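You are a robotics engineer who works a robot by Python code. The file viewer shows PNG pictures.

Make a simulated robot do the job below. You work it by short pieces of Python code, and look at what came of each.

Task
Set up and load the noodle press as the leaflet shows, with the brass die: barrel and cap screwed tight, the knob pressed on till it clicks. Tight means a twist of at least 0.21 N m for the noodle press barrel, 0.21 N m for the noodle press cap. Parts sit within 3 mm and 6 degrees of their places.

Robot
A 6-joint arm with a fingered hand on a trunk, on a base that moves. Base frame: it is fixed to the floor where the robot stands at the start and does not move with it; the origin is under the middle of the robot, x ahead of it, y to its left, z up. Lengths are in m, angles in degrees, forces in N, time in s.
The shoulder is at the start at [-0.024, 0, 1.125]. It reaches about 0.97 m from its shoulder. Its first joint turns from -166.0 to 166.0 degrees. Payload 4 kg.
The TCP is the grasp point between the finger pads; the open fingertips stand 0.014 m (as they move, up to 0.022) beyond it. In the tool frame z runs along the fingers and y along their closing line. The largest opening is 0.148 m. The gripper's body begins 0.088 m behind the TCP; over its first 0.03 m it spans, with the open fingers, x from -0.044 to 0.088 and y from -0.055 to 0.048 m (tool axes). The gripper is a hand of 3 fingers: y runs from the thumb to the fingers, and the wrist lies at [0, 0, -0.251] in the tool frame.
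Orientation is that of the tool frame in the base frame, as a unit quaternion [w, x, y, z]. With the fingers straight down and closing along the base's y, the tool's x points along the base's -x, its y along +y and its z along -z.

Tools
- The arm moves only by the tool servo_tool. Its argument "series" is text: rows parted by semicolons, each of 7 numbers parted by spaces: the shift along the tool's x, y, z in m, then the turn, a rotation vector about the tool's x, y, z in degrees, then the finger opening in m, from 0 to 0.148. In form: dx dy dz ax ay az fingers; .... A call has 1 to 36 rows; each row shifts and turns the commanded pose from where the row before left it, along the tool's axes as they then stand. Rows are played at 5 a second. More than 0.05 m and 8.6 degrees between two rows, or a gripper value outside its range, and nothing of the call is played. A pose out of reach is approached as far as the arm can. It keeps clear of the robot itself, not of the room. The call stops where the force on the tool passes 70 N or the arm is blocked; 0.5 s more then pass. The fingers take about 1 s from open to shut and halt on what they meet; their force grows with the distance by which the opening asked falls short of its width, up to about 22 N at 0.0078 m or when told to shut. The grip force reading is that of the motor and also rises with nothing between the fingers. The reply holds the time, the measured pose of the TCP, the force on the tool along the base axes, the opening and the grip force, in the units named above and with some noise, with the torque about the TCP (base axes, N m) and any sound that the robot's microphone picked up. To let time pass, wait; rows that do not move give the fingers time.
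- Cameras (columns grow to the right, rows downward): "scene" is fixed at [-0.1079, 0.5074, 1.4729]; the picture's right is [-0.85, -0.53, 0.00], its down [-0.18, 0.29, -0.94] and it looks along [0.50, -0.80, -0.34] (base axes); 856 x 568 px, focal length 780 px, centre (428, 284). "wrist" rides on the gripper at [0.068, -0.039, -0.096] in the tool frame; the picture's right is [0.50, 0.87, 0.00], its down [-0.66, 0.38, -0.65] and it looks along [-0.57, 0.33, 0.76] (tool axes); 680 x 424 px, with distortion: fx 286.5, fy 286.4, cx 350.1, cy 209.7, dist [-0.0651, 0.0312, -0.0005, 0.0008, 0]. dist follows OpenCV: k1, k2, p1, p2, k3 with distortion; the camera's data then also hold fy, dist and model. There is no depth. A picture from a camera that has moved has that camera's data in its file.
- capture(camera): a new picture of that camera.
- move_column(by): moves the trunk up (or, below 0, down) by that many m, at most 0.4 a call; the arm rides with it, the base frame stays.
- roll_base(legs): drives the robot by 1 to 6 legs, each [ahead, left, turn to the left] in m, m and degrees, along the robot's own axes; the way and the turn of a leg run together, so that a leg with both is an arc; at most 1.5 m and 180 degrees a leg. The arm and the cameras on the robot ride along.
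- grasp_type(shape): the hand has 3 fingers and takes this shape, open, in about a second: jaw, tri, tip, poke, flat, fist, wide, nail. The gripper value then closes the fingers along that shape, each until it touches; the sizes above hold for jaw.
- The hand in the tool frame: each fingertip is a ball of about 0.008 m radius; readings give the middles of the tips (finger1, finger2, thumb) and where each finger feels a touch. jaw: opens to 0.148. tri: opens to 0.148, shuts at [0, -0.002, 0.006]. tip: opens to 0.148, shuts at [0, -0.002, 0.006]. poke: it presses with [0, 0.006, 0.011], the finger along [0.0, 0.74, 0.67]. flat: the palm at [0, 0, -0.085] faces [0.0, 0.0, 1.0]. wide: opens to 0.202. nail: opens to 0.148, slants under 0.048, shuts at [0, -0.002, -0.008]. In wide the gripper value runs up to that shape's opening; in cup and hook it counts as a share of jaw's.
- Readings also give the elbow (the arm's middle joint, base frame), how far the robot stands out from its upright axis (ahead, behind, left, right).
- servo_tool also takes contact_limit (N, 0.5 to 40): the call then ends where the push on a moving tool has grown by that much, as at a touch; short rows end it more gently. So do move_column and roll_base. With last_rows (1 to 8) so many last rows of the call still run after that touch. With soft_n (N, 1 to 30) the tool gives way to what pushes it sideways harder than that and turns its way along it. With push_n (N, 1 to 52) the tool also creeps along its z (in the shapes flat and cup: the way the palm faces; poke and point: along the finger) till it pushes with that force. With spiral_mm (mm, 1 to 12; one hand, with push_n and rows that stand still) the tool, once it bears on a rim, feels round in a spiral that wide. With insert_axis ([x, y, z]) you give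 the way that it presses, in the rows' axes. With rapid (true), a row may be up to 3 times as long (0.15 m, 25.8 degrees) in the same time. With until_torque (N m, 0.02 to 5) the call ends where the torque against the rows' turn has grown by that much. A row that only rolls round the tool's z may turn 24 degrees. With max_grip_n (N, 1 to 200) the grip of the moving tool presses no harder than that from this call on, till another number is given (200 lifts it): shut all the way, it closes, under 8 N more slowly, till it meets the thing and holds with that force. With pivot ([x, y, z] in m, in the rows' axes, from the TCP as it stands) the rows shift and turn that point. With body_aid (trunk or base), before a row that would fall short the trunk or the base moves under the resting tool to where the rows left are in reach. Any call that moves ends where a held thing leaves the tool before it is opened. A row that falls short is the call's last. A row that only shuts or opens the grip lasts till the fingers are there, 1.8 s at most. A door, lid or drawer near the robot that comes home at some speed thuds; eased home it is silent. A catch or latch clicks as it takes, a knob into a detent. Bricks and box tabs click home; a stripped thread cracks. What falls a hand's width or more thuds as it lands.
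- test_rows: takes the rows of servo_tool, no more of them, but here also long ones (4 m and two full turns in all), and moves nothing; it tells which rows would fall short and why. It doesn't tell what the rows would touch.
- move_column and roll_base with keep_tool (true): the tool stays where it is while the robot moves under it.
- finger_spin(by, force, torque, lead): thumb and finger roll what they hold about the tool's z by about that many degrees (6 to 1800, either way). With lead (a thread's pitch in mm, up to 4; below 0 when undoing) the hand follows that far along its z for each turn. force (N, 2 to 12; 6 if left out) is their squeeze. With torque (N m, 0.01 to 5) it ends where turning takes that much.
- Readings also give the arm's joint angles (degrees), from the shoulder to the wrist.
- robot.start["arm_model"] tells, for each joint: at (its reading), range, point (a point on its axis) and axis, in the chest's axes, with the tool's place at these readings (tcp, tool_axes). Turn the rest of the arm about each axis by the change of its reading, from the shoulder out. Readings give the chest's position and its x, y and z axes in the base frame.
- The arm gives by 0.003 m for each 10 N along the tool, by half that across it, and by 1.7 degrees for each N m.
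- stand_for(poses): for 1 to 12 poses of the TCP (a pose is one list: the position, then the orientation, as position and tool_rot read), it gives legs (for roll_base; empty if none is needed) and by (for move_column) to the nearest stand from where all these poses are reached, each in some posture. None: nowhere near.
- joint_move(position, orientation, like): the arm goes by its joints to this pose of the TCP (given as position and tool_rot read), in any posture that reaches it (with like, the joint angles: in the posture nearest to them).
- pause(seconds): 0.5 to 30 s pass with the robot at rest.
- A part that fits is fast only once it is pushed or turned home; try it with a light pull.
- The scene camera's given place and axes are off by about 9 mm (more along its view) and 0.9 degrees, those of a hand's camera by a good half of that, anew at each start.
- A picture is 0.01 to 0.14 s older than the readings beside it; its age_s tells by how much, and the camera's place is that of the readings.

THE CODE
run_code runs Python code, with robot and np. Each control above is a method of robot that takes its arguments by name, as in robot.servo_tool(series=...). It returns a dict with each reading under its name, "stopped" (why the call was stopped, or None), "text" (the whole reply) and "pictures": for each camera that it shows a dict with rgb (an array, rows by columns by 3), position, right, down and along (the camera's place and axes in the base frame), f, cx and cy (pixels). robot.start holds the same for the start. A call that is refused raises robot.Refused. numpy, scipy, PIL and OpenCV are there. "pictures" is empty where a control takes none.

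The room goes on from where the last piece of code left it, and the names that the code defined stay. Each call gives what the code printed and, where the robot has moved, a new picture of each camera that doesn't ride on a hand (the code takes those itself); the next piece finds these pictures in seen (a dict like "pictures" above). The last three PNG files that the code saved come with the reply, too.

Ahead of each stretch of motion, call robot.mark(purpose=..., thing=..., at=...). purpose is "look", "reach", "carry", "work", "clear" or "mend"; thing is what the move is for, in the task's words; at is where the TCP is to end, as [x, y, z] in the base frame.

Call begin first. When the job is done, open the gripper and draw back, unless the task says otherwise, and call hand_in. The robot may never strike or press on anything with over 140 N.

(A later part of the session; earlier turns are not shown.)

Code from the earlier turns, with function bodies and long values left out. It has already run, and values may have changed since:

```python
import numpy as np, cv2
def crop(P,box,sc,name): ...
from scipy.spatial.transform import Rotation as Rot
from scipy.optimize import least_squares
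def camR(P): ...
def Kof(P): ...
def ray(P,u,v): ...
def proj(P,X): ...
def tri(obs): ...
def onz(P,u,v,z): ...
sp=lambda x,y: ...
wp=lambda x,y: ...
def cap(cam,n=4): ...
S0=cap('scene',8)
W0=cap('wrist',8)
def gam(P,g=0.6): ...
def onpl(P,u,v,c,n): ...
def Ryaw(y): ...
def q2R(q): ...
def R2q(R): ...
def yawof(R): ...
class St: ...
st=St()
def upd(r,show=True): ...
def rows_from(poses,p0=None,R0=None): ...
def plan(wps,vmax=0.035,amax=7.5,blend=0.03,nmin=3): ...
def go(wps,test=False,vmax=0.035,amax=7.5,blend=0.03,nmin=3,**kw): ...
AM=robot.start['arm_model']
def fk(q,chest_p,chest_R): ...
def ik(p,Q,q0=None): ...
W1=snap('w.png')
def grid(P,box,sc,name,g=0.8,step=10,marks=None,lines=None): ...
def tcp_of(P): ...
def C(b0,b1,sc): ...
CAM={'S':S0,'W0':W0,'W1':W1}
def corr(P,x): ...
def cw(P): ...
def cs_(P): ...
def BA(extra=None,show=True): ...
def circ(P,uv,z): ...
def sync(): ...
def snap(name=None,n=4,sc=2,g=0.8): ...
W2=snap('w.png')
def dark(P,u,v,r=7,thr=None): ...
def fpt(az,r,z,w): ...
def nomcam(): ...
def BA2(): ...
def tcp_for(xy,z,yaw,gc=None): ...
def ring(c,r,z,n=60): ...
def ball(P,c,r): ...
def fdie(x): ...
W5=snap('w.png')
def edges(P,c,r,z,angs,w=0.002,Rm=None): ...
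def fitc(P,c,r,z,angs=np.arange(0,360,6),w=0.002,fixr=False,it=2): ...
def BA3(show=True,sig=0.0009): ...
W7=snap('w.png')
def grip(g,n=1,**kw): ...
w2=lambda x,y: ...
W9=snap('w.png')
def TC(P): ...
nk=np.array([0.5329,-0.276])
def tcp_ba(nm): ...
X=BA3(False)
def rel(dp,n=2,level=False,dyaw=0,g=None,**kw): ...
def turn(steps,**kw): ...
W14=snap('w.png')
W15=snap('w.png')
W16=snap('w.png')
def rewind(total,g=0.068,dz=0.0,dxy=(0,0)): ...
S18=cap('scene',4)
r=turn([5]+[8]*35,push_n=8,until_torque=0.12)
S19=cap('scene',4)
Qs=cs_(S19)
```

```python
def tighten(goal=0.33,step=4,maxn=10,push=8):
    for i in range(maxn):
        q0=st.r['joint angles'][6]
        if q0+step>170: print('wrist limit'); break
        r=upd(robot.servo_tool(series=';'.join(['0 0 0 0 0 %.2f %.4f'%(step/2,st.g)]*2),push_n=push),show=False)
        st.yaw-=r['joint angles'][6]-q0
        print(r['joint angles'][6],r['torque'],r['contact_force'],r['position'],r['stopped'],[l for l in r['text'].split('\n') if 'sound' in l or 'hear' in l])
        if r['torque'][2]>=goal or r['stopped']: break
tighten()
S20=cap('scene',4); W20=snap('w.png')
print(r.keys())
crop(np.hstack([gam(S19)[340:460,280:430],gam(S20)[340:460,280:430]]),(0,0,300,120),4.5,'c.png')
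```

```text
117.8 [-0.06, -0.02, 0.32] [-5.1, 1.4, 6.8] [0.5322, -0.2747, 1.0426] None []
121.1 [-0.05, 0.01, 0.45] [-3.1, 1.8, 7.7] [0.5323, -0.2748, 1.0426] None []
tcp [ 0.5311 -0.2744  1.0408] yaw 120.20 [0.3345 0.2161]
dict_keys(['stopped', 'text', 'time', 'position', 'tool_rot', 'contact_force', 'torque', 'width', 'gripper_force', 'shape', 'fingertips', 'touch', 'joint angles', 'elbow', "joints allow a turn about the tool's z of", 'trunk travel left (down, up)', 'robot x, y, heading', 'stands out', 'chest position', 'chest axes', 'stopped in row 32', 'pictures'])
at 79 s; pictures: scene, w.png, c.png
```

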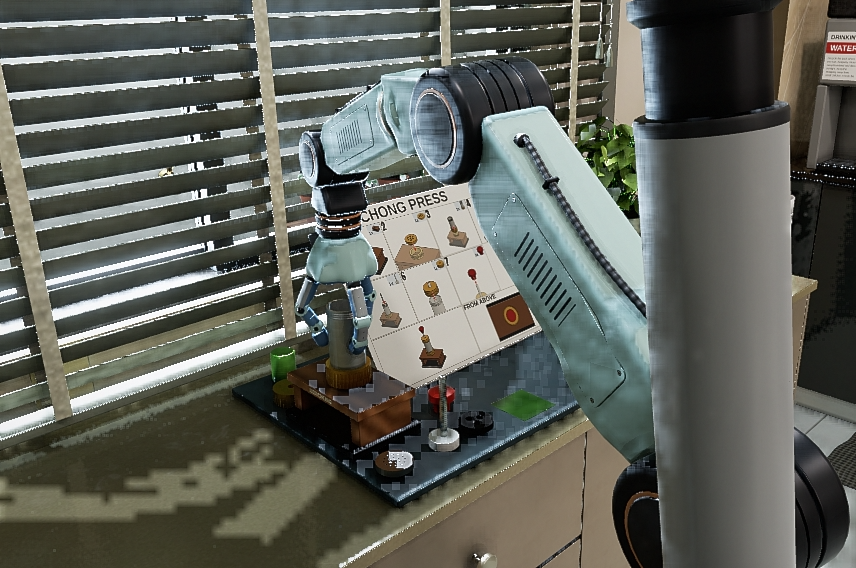

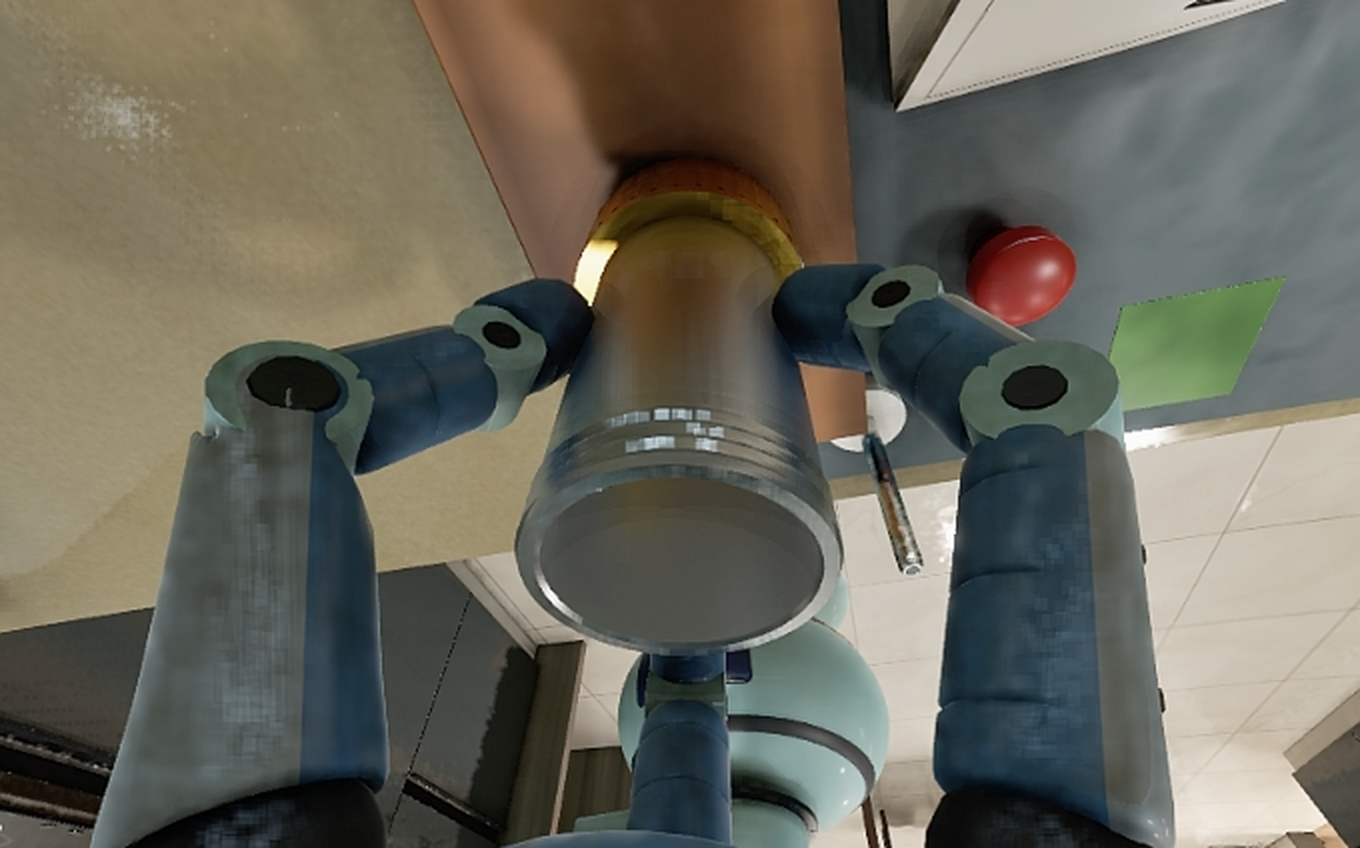

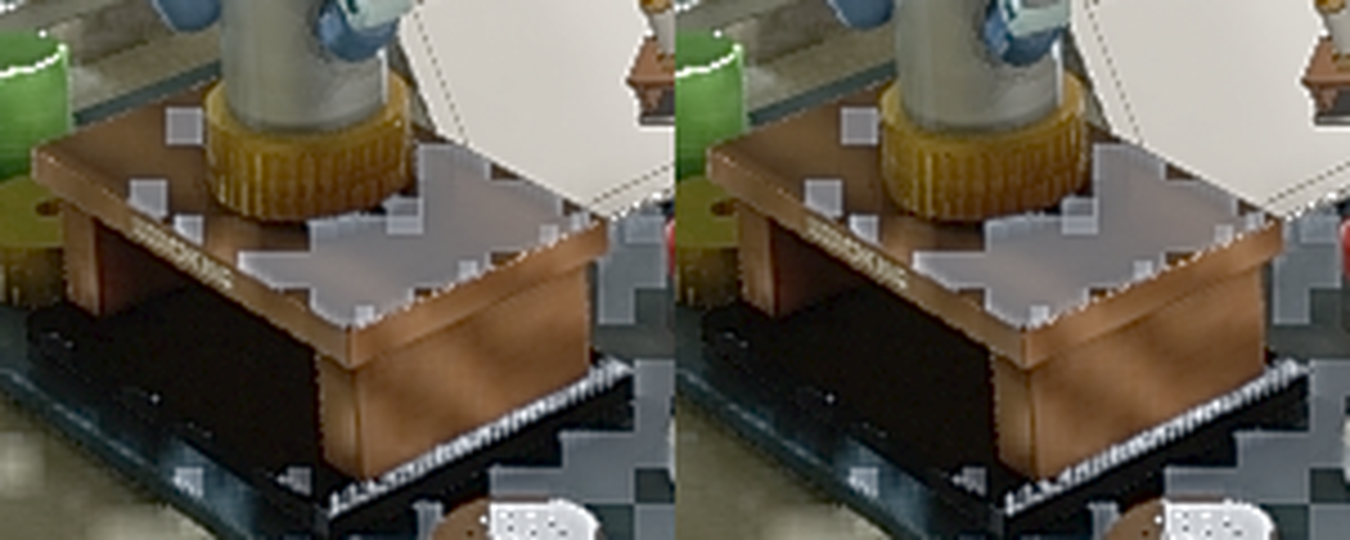

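```python
Qs=cs_(S0)
ed=X['gp']-X['fc']; ed/=np.linalg.norm(ed); eb=X['gq']-X['fc']; eb/=np.linalg.norm(eb); ln=np.cross(eb,ed); ln/=np.linalg.norm(ln)
TL=onpl(Qs,317.5,217.5,X['lc'],ln); TR=onpl(Qs,498,174,X['lc'],ln); print('TL',TL,'TR',TR,ed,eb,ln,(TL-X['lc'])@eb)
# blinds: strap foot seen in the scene and in wrist views
print('strap',tri([(Qs,62,418),(cw(W16),*w2(815,678))]),tri([(Qs,62,418),(cw(W5),*w2(528,660))]),tri([(cw(W16),*w2(815,678)),(cw(W5),*w2(528,660)),(cw(W7),*w2(514,733))]))
CAM['W14']=W14
print('support corner',tri([(cw(W14),*w2(1163,236)),(cw(W5),*w2(203,200)),(cw(W7),*w2(102,255))]))
print('cap',X['cap'],'dough',X['dough'], 'cap W14',onz(cw(W14),*w2(1038,60),0.9174), 'cap W15',onz(cw(W15),*w2(348,24),0.9174))
print(robot.stand_for(poses=[[0.721,-0.342,0.94]+R2q(Ryaw(-100)),[0.721,-0.342,1.15]+R2q(Ryaw(-100)),[0.533,-0.276,1.22]+R2q(Ryaw(-100))])['text'])
crop(gam(S20),(270,30,660,420),3,'s.png')
```

```text
TL [ 0.6695 -0.3943  1.1635] TR [ 0.566  -0.8022  1.1617] [ 0.4886 -0.1208  0.8641] [-0.244  -0.9698 -0.0006] [-0.838   0.2105  0.5033] 0.0014585112206920512
strap (array([ 0.8851, -0.0506,  0.9229]), [0.0001, 0.0001]) (array([ 0.8869, -0.0519,  0.9207]), [0.0011, 0.0011]) (array([ 0.887 , -0.051 ,  0.9212]), [0.0016, 0.0018, 0.0012])
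support corner (array([ 0.7055, -0.4013,  0.9049]), [0.0005, 0.0003, 0.0002])
cap [ 0.6641 -0.2951  0.9182] dough [ 0.7213 -0.3417  0.945 ] cap W14 [ 0.6619 -0.2971  0.9174] cap W15 [ 0.6628 -0.2943  0.9174]
legs: None
by: None
at 79 s; pictures: scene, s.png
```

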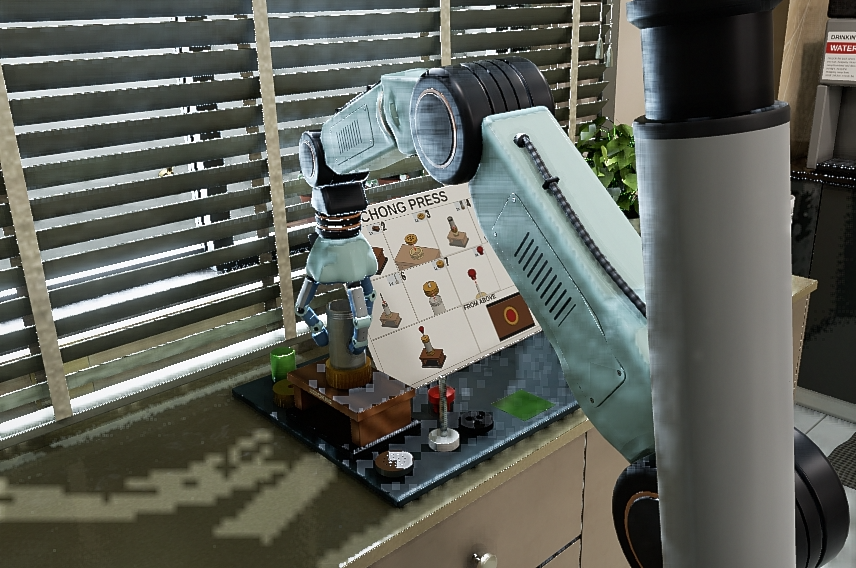

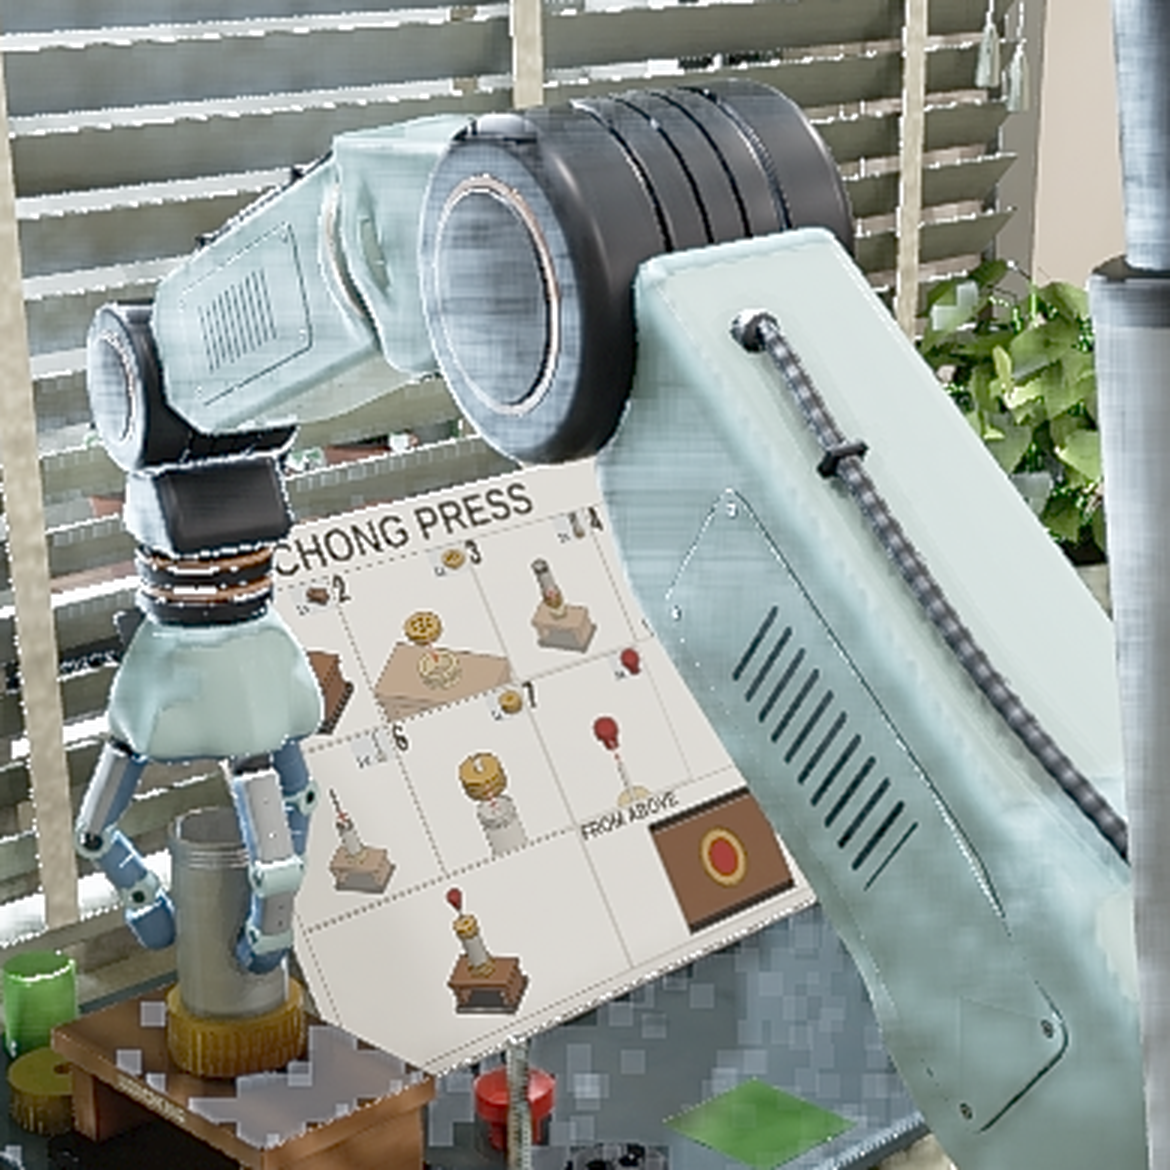

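```python
print(st.r['text'])
def sf(L):
    return robot.stand_for(poses=[list(p)+R2q(Ryaw(y)) for p,y in L])['text'].replace('\n',' ')
for y in (-100,-60,0,-180):
    print(y,'dough',sf([((0.721,-0.342,0.94),y)]),'| cap',sf([((0.663,-0.295,0.915),y)]),'| neck high',sf([((0.533,-0.276,1.22),y)]))
print(sf([((0.721,-0.342,0.94),-100),((0.70,-0.32,1.02),-100),((0.533,-0.276,1.22),-100),((0.39,-0.296,1.0),-100)]))
print(robot.test_rows(series=rows_from([(np.array([0.533,-0.276,1.13]),st.R,0.06),(np.array([0.66,-0.295,1.13]),st.R,0.06),(np.array([0.663,-0.295,0.92]),st.R,0.06),(np.array([0.721,-0.342,0.94]),st.R,0.06)]))['text'])
```

```text
time: 79.4
position: [0.5323, -0.2748, 1.0426]
tool_rot: [-0.003, 0.867, -0.498, 0.001]
contact_force: [-3.1, 1.8, 7.7]
torque: [-0.05, 0.01, 0.45]
width: 0.0485
gripper_force: 15.9
shape: jaw
fingertips: [[0.0279, 0.0141, 0.0049], [-0.0244, 0.0156, 0.0038], [0.0, -0.03, 0.0055]]
touch: [[0.0242, 0.0115, 0.0051], [-0.0195, 0.0132, 0.0037], [0.001, -0.0254, 0.0044]]
joint angles: [27.5, 36.2, 0.0, 67.0, 4.1, 70.0, 121.1]
elbow: [0.2358, -0.1154, 1.374]
joints allow a turn about the tool's z of: [50.0, -290.0]
trunk travel left (down, up): [-0.275, 0.042]
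robot x, y, heading: [0.0008, 0.0043, 0.1]
stands out: [0.628, 0.278, 0.359, 0.345]
chest position: [-0.0555, -0.0002, 1.13]
chest axes: [[0.9913, 0.0, -0.1315], [-0.0001, 1.0, -0.0003], [0.1315, 0.0003, 0.9913]]
-100 dough legs: None by: None | cap legs: [[0.075, -0.075, 0.0]] by: 0.0 | neck high legs: [[0.075, -0.075, 0.0]] by: 0.0
-60 dough legs: None by: None | cap legs: [[0.075, -0.075, 0.0]] by: 0.0 | neck high legs: [[0.075, -0.075, 0.0]] by: 0.0
0 dough legs: None by: None | cap legs: [[0.075, -0.075, 0.0]] by: 0.0 | neck high legs: [[0.075, -0.075, 0.0]] by: 0.0
-180 dough legs: None by: None | cap legs: [[0.075, -0.075, 0.0]] by: 0.0 | neck high legs: [[0.075, -0.075, 0.0]] by: 0.0
legs: None by: None
would fall short: row 2, 3, 4 (row 2: the arm is stretched; short by 0.071 m and 0.0 degrees; no clear posture reaches the last pose from here; it does with the base 0.2 m ahead and 0.0 to the left; with body_aid the robot looks for a place from which the rows are in reach)
fingertips at the last pose, as now bent (base frame): [[0.723, -0.377, 0.929], [0.695, -0.332, 0.93], [0.747, -0.331, 0.929]]
at 79 s; pictures: scene
```

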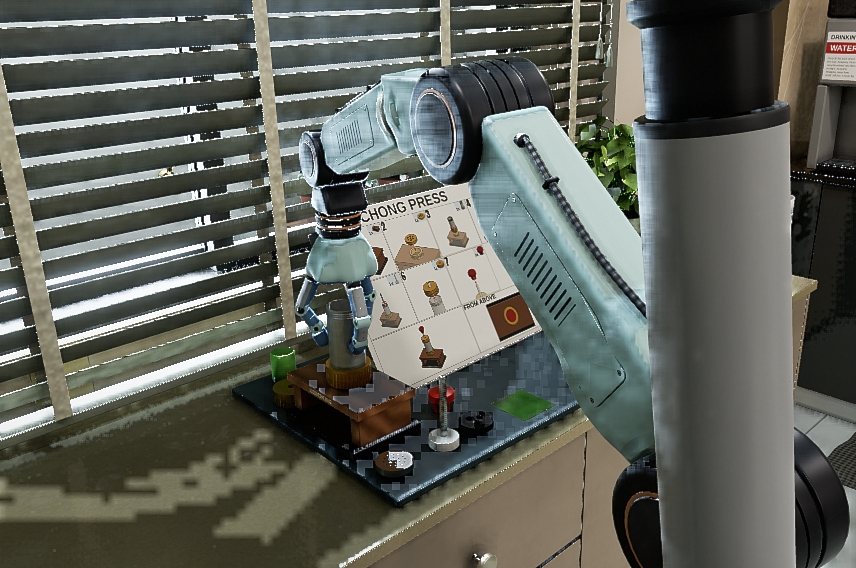

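```python
U=np.array([np.cos(np.radians(-16)),np.sin(np.radians(-16)),0]); V=np.array([-U[1],U[0],0])
def uv(p): p=np.array(p); return np.array([p@U,p@V,p[2]]).round(4)
for nm,o in {'knee1':[(cw(W1),*w2(1013,35)),(cw(W9),*w2(1093,100))],'knee2':[(cw(W1),*w2(1068,152)),(cw(W9),*w2(1133,237)),(cw(W2),*w2(1158,217)),(cw(W0),*w2(945,98))],'knob':[(Qs,487,562),(cw(W0),*w2(815,361))],'door corner':[(Qs,587,433),(cw(W0),*w2(478,25))],'door corner2':[(Qs,581,535),(cw(W0),*w2(547,2))]}.items():
    p,e=tri(o); print(nm,p,uv(p),e)
print('counter edge',[uv(onz(cw(W1),*w2(*q),0.885)) for q in [(820,5),(985,460)]],[uv(onz(Qs,*q,0.885)) for q in [(345,565),(640,382)]])
def Rt(yaw,tilt,az=-16):
    a=np.radians(az); return Rot.from_rotvec(np.radians(tilt)*np.array([np.sin(a),-np.cos(a),0])).as_matrix()@Ryaw(yaw)
print(Rt(0,10)[:,2])
for t in (0,3,6,10,15,20,25):
    print(t,robot.stand_for(poses=[[0.721,-0.342,0.94]+R2q(Rt(-100,t))])['text'].replace('\n',' '))
for x in (0.67,0.68,0.69,0.70,0.71): print(x,sf([((x,-0.342,0.94),-100)]))
```

```text
knee1 [ 0.0699 -0.1408  0.3722] [ 0.106  -0.1161  0.3722] [0.0012, 0.0012]
knee2 [0.0765 0.0468 0.3869] [0.0607 0.0661 0.3869] [0.006, 0.0041, 0.0076, 0.0028]
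knob [ 0.2594 -0.1222  0.8995] [ 0.283  -0.046   0.8995] [0.0318, 0.0318]
door corner [ 0.2196 -0.4346  0.8861] [ 0.3309 -0.3572  0.8861] [0.0146, 0.0146]
door corner2 [ 0.2178 -0.4287  0.7167] [ 0.3275 -0.3521  0.7167] [0.0164, 0.0164]
counter edge [array([ 0.3716, -0.3354,  0.885 ]), array([0.3637, 0.0442, 0.885 ])] [array([0.3627, 0.0614, 0.885 ]), array([ 0.3841, -0.5428,  0.885 ])]
[ 0.1669 -0.0479 -0.9848]
0 legs: None by: None
3 legs: [[0.075, -0.075, 0.0], [0.0, 0.0, 90.0]] by: 0.0
6 legs: [[0.075, -0.075, 0.0], [0.0, 0.0, 60.0]] by: 0.0
10 legs: [[0.075, -0.075, 0.0]] by: 0.0
15 legs: [[0.075, -0.075, 0.0]] by: 0.0
20 legs: [[0.075, -0.075, 0.0]] by: 0.0
25 legs: [[0.075, -0.075, 0.0]] by: 0.0
0.67 legs: [[0.075, -0.075, 0.0]] by: 0.0
0.68 legs: [[0.075, -0.075, 0.0]] by: 0.0
0.69 legs: [[0.075, -0.075, 0.0], [0.0, 0.0, 60.0]] by: 0.0
0.7 legs: [[0.075, -0.075, 0.0], [0.0, 0.0, 60.0]] by: 0.0
0.71 legs: [[0.075, -0.075, 0.0], [0.0, 0.0, 90.0]] by: 0.0
at 79 s; pictures: scene
```

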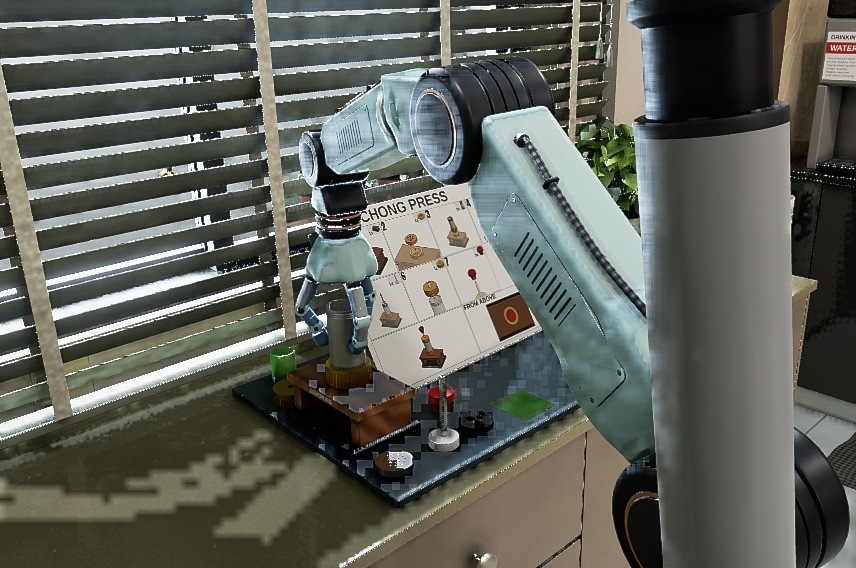

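```python
grid(W0,(380,0,680,140),4.5,'a.png',g=0.7,step=20); grid(W1,(400,0,680,160),4.5,'b.png',g=0.7,step=20); grid(W9,(460,0,680,200),4.5,'c.png',g=0.7,step=20)
```

```text
at 79 s; pictures: a.png, b.png, c.png
```

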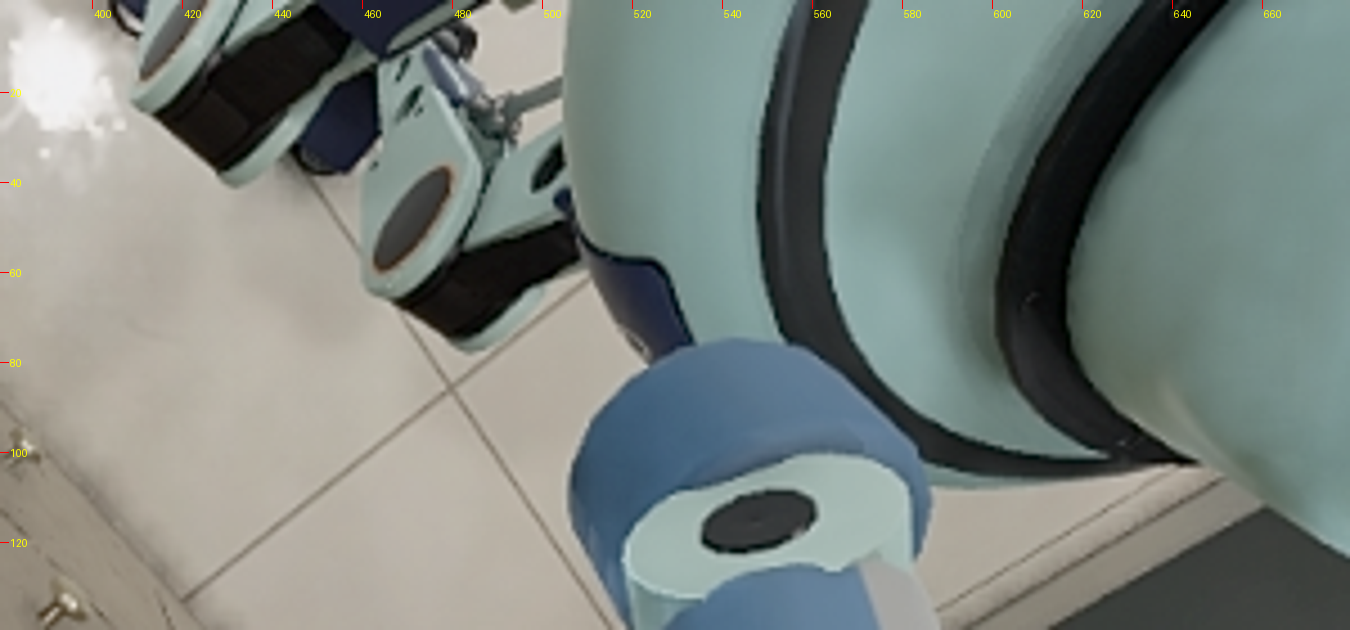

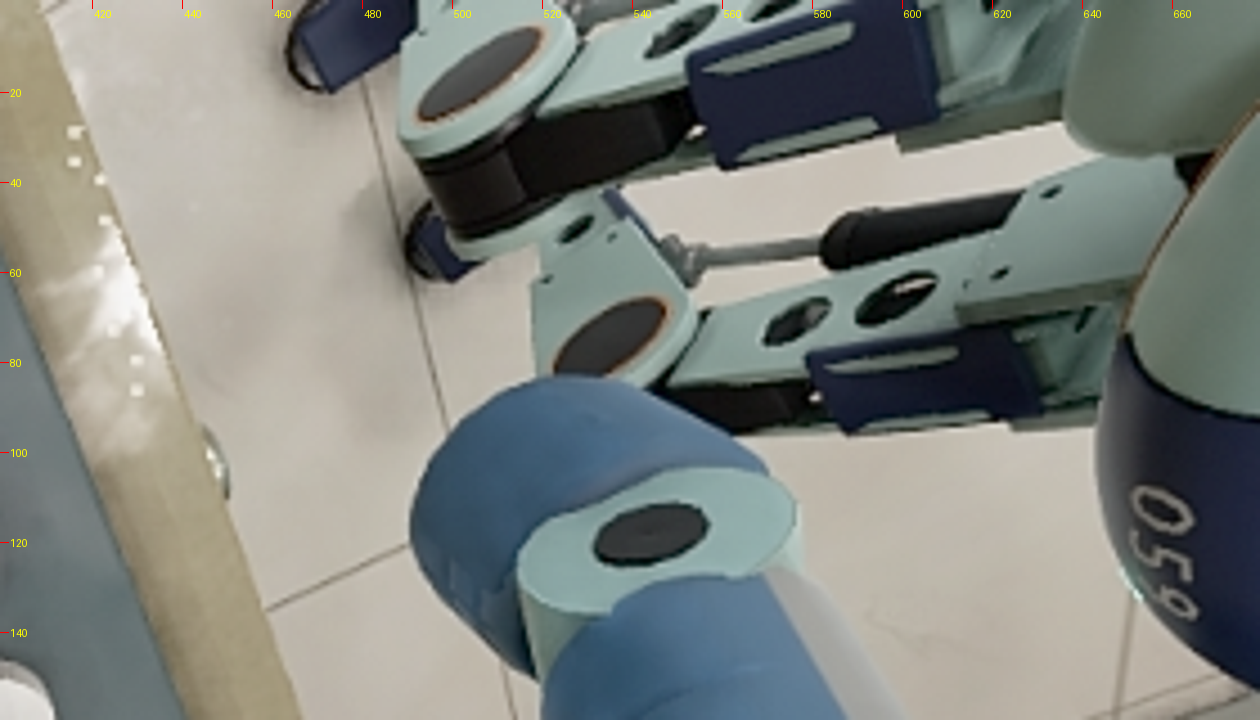

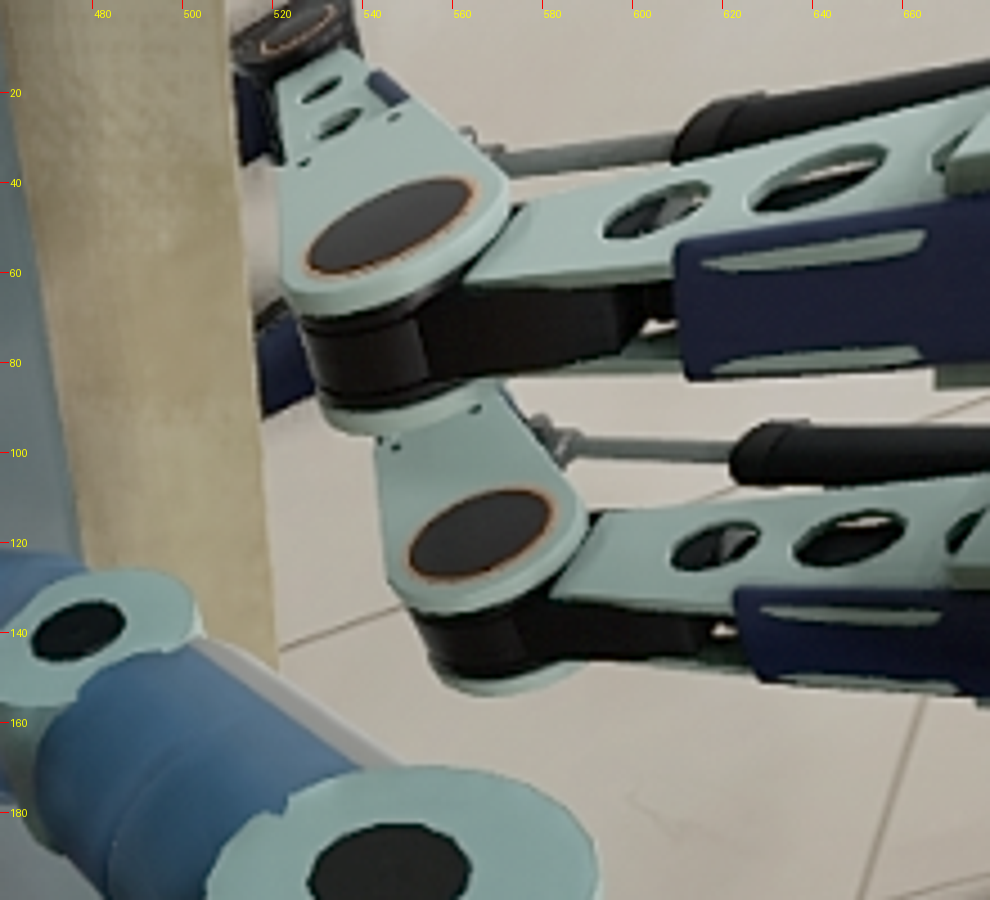

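```python
b_=C(400,0,4.5)
for nm,q in {'toeR':b_(287,50),'toeL':b_(405,250)}.items(): p=onz(cw(W1),*q,0.015); print(nm,p,uv(p))
# chest front: silhouette rays' closest approach to the robot's axis
for P,q in [(W0,C(380,0,4.5)(563,110)),(W1,b_(1095,440))]:
    o,r_=ray(cw(P),*q); t=np.linspace(0,1.2,200); pts=o+t[:,None]*r_; i=np.argmin(np.hypot(pts[:,0]+0.03,pts[:,1])); print('chest',pts[i])
def chain(q,cp,cR):
    R=np.eye(3);t=np.zeros(3);out=[]
    for i in range(7):
        ax=np.array(AM['axis'][i]); pt=np.array(AM['point'][i]); out.append((cp+cR@(R@pt+t),cR@R@ax))
        if np.linalg.norm(ax)<.5: continue
        Ri=Rot.from_rotvec(ax/np.linalg.norm(ax)*np.radians(q[i]-AM['at'][i])).as_matrix(); t=t+R@(pt-Ri@pt); R=R@Ri
    return out
cp=np.array(st.r['chest position']); cR=np.array(st.r['chest axes']).T
ch=chain(st.r['joint angles'],cp,cR)
for c_ in ch: print(c_)
wc,wa=ch[5]; fo,fa=ch[4]
lines=[proj(Qs,[wc+wa*h for h in (-0.04,0.04)]),proj(Qs,[fo,wc])]
up=np.cross(fa,wa)
for s_ in (0.05,0.13):
    c_=wc-fa*s_; lines.append(proj(Qs,[c_+wa*a+up*b for a,b in [(-.04,-.04),(.04,-.04),(.04,.04),(-.04,.04),(-.04,-.04)]]))
t=np.linspace(0,6.29,30)[:,None]; lines.append(proj(Qs,wc+0.04*wa+0.037*(fa*np.cos(t)+up*np.sin(t))))
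grid(S20,(280,50,460,260),5,'a.png',lines=lines,g=0.7)
def ik2(p,Q,db,q0=None):
    cp2=cp+db; q0=np.array([27,40,0,60,4,70,0.]) if q0 is None else q0
    def f(q):
        a,B=fk(q,cp2,cR); return np.r_[(a-p)*10,Rot.from_matrix(B.T@Q).as_rotvec(),q[2]]
    s=least_squares(f,q0); return s.x,np.linalg.norm(s.fun)/10,chain(s.x,cp2,cR)
db=np.array([0.095,-0.074,0])
for nm,p,y in [('dough',(0.7213,-0.3417,0.94),-76),('dough up',(0.715,-0.33,1.0),-76),('via',(0.665,-0.29,1.09),-76),('via2',(0.62,-0.28,1.16),-76),('cap',(0.663,-0.295,0.915),-162),('capup',(0.663,-0.295,1.0),-162),('high',(0.533,-0.276,1.22),0),('plunger',(0.39,-0.296,0.99),0)]:
    q,e,c_=ik2(np.array(p),Ryaw(y),db); w_,f_=c_[5][0],c_[4][1]
    s_=((w_[:2]-nk)@f_[:2])/(f_[:2]@f_[:2]); print(nm,q.round(0),round(e,4),'forearm axis over the press',(w_-f_*s_).round(3))
```

```text
toeR [ 0.0829 -0.1252  0.015 ] [ 0.1142 -0.0975  0.015 ]
toeL [0.0861 0.0754 0.015 ] [0.062  0.0962 0.015 ]
chest [0.0046 0.0094 0.5462]
chest [0.0282 0.0309 0.7052]
(array([-0.0478, -0.0003,  0.96  ]), array([-0.1315, -0.0003, -0.9913]))
(array([-0.0258, -0.0002,  1.1261]), array([ 0.4577,  0.887 , -0.061 ]))
(array([ 0.0445, -0.0308,  1.2082]), array([0., 0., 0.]))
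(array([ 0.2324, -0.1164,  1.3739]), array([ 0.4577,  0.887 , -0.061 ]))
(array([ 0.3363, -0.1701,  1.3721]), array([ 0.8261, -0.4496, -0.3398]))
(array([ 0.5304, -0.2758,  1.2921]), array([0.48  , 0.8772, 0.0062]))
(array([ 0.5308, -0.2755,  1.2222]), array([ 0.0051,  0.0043, -1.    ]))
dough [ 23.  60.  -0.  36.   3.  76. -37.] 0.0 forearm axis over the press [ 0.538 -0.263  1.239]
dough up [ 22.  55.  -0.  38.   3.  80. -37.] 0.0 forearm axis over the press [ 0.541 -0.257  1.282]
via [ 21.  37.  -0.  57.   3.  79. -35.] 0.0 forearm axis over the press [ 0.546 -0.243  1.365]
via2 [ 22.  27.  -0.  63.   3.  83. -36.] 0.0 forearm axis over the press [ 0.544 -0.249  1.421]
cap [21. 46. -0. 70.  3. 57. 50.] 0.0 forearm axis over the press [ 0.545 -0.247  1.247]
capup [21. 40. -0. 66.  3. 67. 50.] 0.0 forearm axis over the press [ 0.545 -0.247  1.305]
high [  26.   12.   -0.   77.    3.   84. -116.] 0.0 forearm axis over the press [ 0.533 -0.276  1.471]
plunger [  36.    9.    0.  124.    7.   41. -131.] 0.0 forearm axis over the press [ 0.461 -0.358  1.132]
at 79 s; pictures: a.png
```

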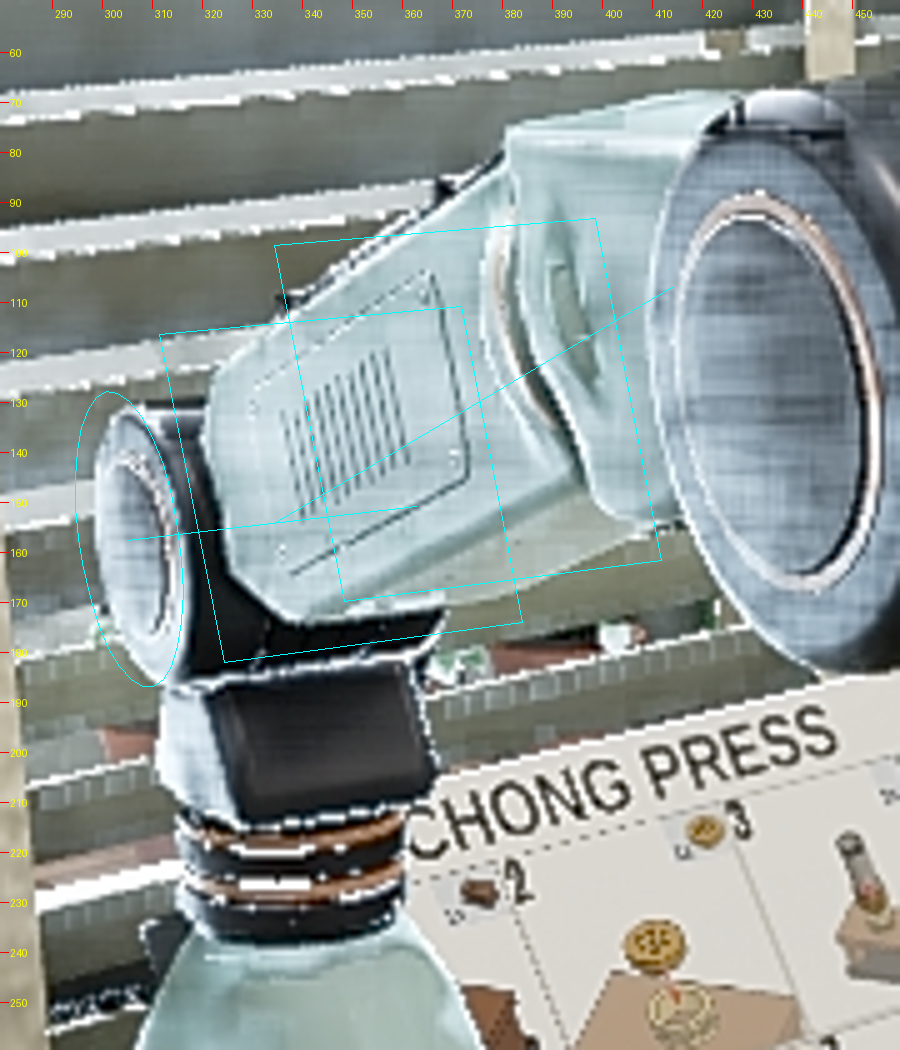

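```python
robot.mark(purpose='clear',thing='noodle press barrel',at=[0.555,-0.195,1.16])
print(st.yaw)
st.g=0.068
P=[(st.p.copy(),st.R.copy(),0.068)]+plan([((0.5325,-0.2755,1.14),-160,0.068),((0.555,-0.195,1.16),-76,0.060)],vmax=0.03,amax=8.2,blend=0.03)
print(len(P),robot.test_rows(series=rows_from(P))['text'])
r=upd(robot.servo_tool(series=rows_from(P))); st.g=0.060; st.yaw=-76
W21=snap('w.png'); S21=cap('scene',4)
crop(gam(S21),(250,250,430,430),5,'s.png')
```

```text
-238.49999999999994
23 every row is in reach
fingertips at the last pose, as now bent (base frame): [[0.566, -0.165, 1.149], [0.579, -0.215, 1.15], [0.529, -0.203, 1.15]]
time: 85.6 | position: [0.5572, -0.1953, 1.1557] | contact_force: [0.2, -1.1, 0.1] | torque: [0.01, 0.0, -0.01] | width: 0.0603 | gripper_force: 0.0 | fingertips: [[0.0329, 0.019, 0.0064], [-0.0331, 0.0196, 0.0056], [0.0002, -0.0371, 0.006]] | joint angles: [19.8, 32.3, 0.0, 54.4, 2.3, 86.3, -32.8] | joints allow a turn about the tool's z of: [200.0, -140.0] | robot x, y, heading: [0.0008, 0.0043, 0.1] | chest position: [-0.0523, -0.0001, 1.1296]
   yaw -76.93 tilt [-0.2138 -0.2692] stopped: None
tcp [ 0.5565 -0.1978  1.1541] yaw -76.95 [-0.2535 -0.2822]
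at 86 s; pictures: scene, w.png, s.png
```

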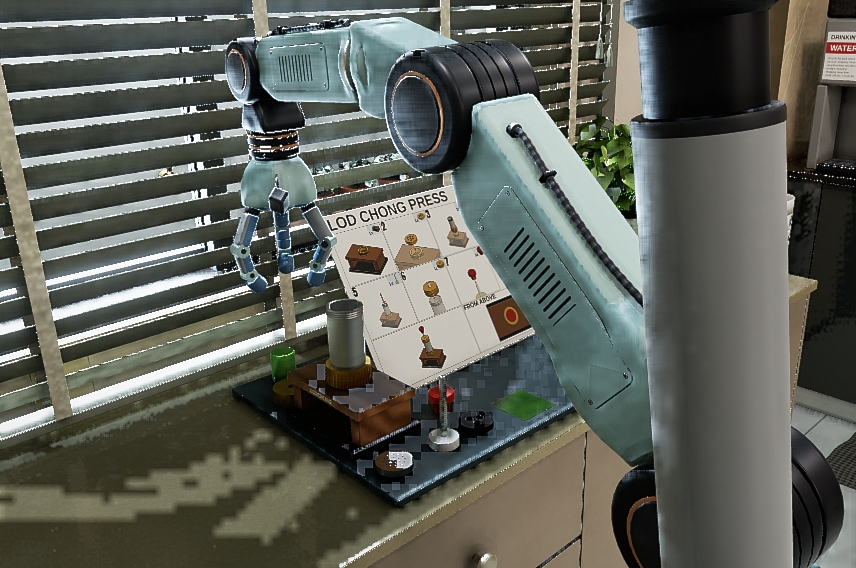

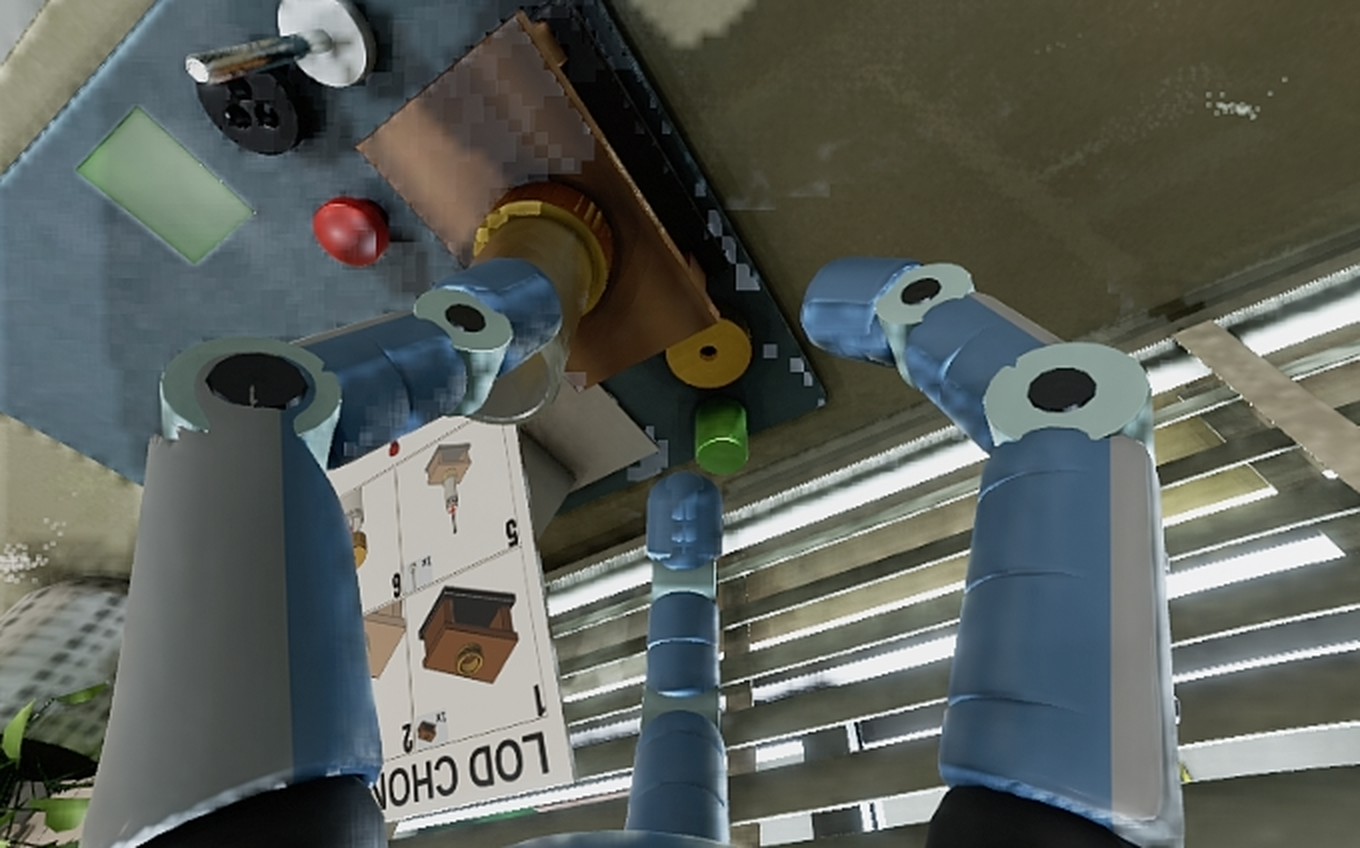

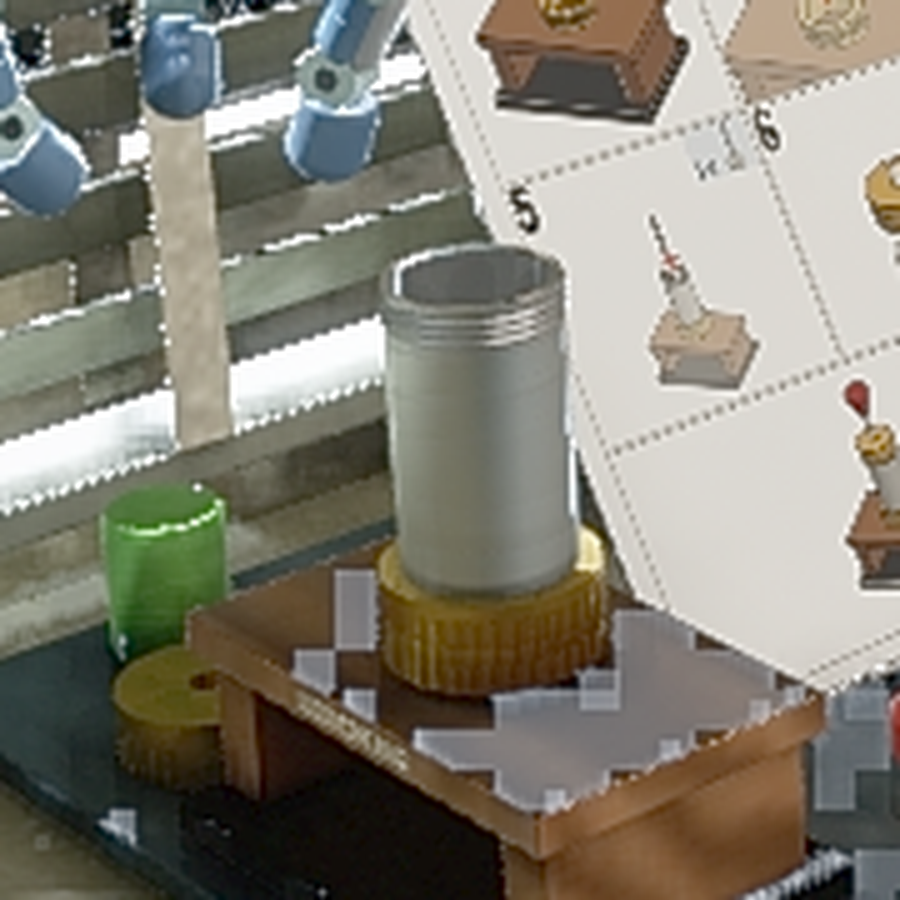

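```python
Qs=cs_(S0)
TL,e=tri([(Qs,317.5,217.5),(cw(W21),*w2(576,779))]); print('TL',TL,uv(TL),e,'dough',uv(X['dough']))
print('strap2 foot',uv(onpl(Qs,290.5,338,np.array([0.887,-0.051,0.92]),U)), uv(onz(Qs,290.5,338,0.921)),'strap1',uv([0.887,-0.051,0.921]))
print('cap',onz(cw(W21),*w2(708,352),0.918))
robot.mark(purpose='reach',thing='dough',at=[0.7213,-0.3417,0.943])
r=upd(robot.roll_base(legs=[[0.10,-0.075,0]]))
print(r['text'])
W22=snap('w.png')
```

```text
TL [ 0.6609 -0.384   1.166 ] [ 0.7411 -0.187   1.166 ] [0.0009, 0.0009] dough [ 0.7876 -0.1296  0.945 ]
strap2 foot [ 0.8667 -0.1933  0.9252] [ 0.8751 -0.1982  0.921 ] strap1 [0.8667 0.1955 0.921 ]
cap [ 0.6596 -0.298   0.918 ]
time: 91.6 | position: [0.6522, -0.2654, 1.1548] | contact_force: [-0.2, 0.1, 0.0] | torque: [-0.01, 0.01, -0.03] | width: 0.0603 | gripper_force: 0.1 | fingertips: [[0.0329, 0.019, 0.0064], [-0.0331, 0.0196, 0.0056], [0.0002, -0.0371, 0.006]] | joint angles: [19.8, 32.3, 0.0, 54.4, 2.3, 86.2, -32.9] | robot x, y, heading: [0.0944, -0.0712, 0.3] | chest position: [0.0396, -0.0704, 1.1283] | stops so far: 1 | stopped in leg 1: the robot was blocked (the scanner: something stands in the base's way); the commanded pose is now the measured one
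   yaw -76.93 tilt [-0.2138 -0.2692] stopped: stopped in leg 1: the robot was blocked (the scanner: something stands in the base's way); the commanded pose is now the measured one
time: 91.6
position: [0.6522, -0.2654, 1.1548]
tool_rot: [0.0, 0.622, 0.783, -0.003]
contact_force: [-0.2, 0.1, 0.0]
torque: [-0.01, 0.01, -0.03]
width: 0.0603
gripper_force: 0.1
shape: jaw
fingertips: [[0.0329, 0.019, 0.0064], [-0.0331, 0.0196, 0.0056], [0.0002, -0.0371, 0.006]]
joint angles: [19.8, 32.3, 0.0, 54.4, 2.3, 86.2, -32.9]
elbow: [0.326, -0.1478, 1.3888]
trunk travel left (down, up): [-0.275, 0.042]
robot x, y, heading: [0.0944, -0.0712, 0.3]
stands out: [0.615, 0.278, 0.358, 0.26]
chest position: [0.0396, -0.0704, 1.1283]
chest axes: [[0.9912, 0.0015, -0.1322], [-0.0015, 1.0, 0.0], [0.1322, 0.0002, 0.9912]]
stops so far: 1
stopped in leg 1: the robot was blocked (the scanner: something stands in the base's way); the commanded pose is now the measured one
tcp [ 0.6524 -0.2646  1.1532] yaw -76.87 [-0.2395 -0.1627]
at 92 s; pictures: scene, w.png
```

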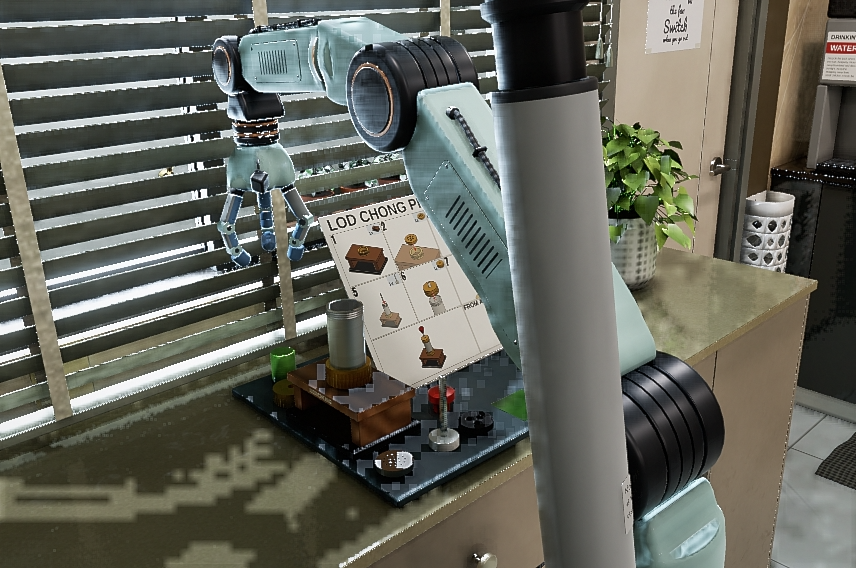

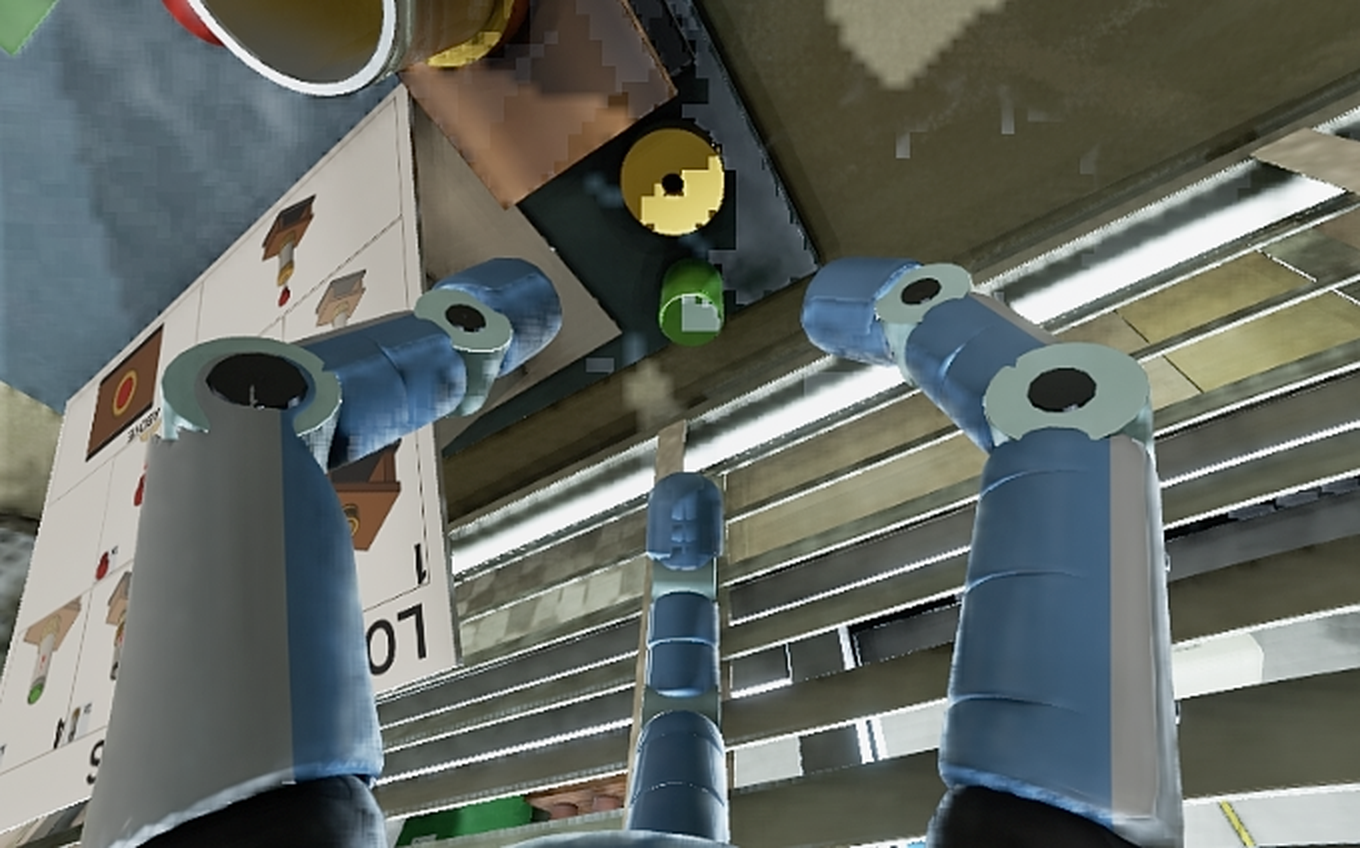

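```python
grid(W22,(190,20,430,200),5.5,'a.png',g=0.7); grid(W21,(160,0,430,250),4.2,'b.png',g=0.7); grid(W22,(180,230,300,360),7,'c.png',g=0.8)
```

```text
at 92 s; pictures: a.png, b.png, c.png
```

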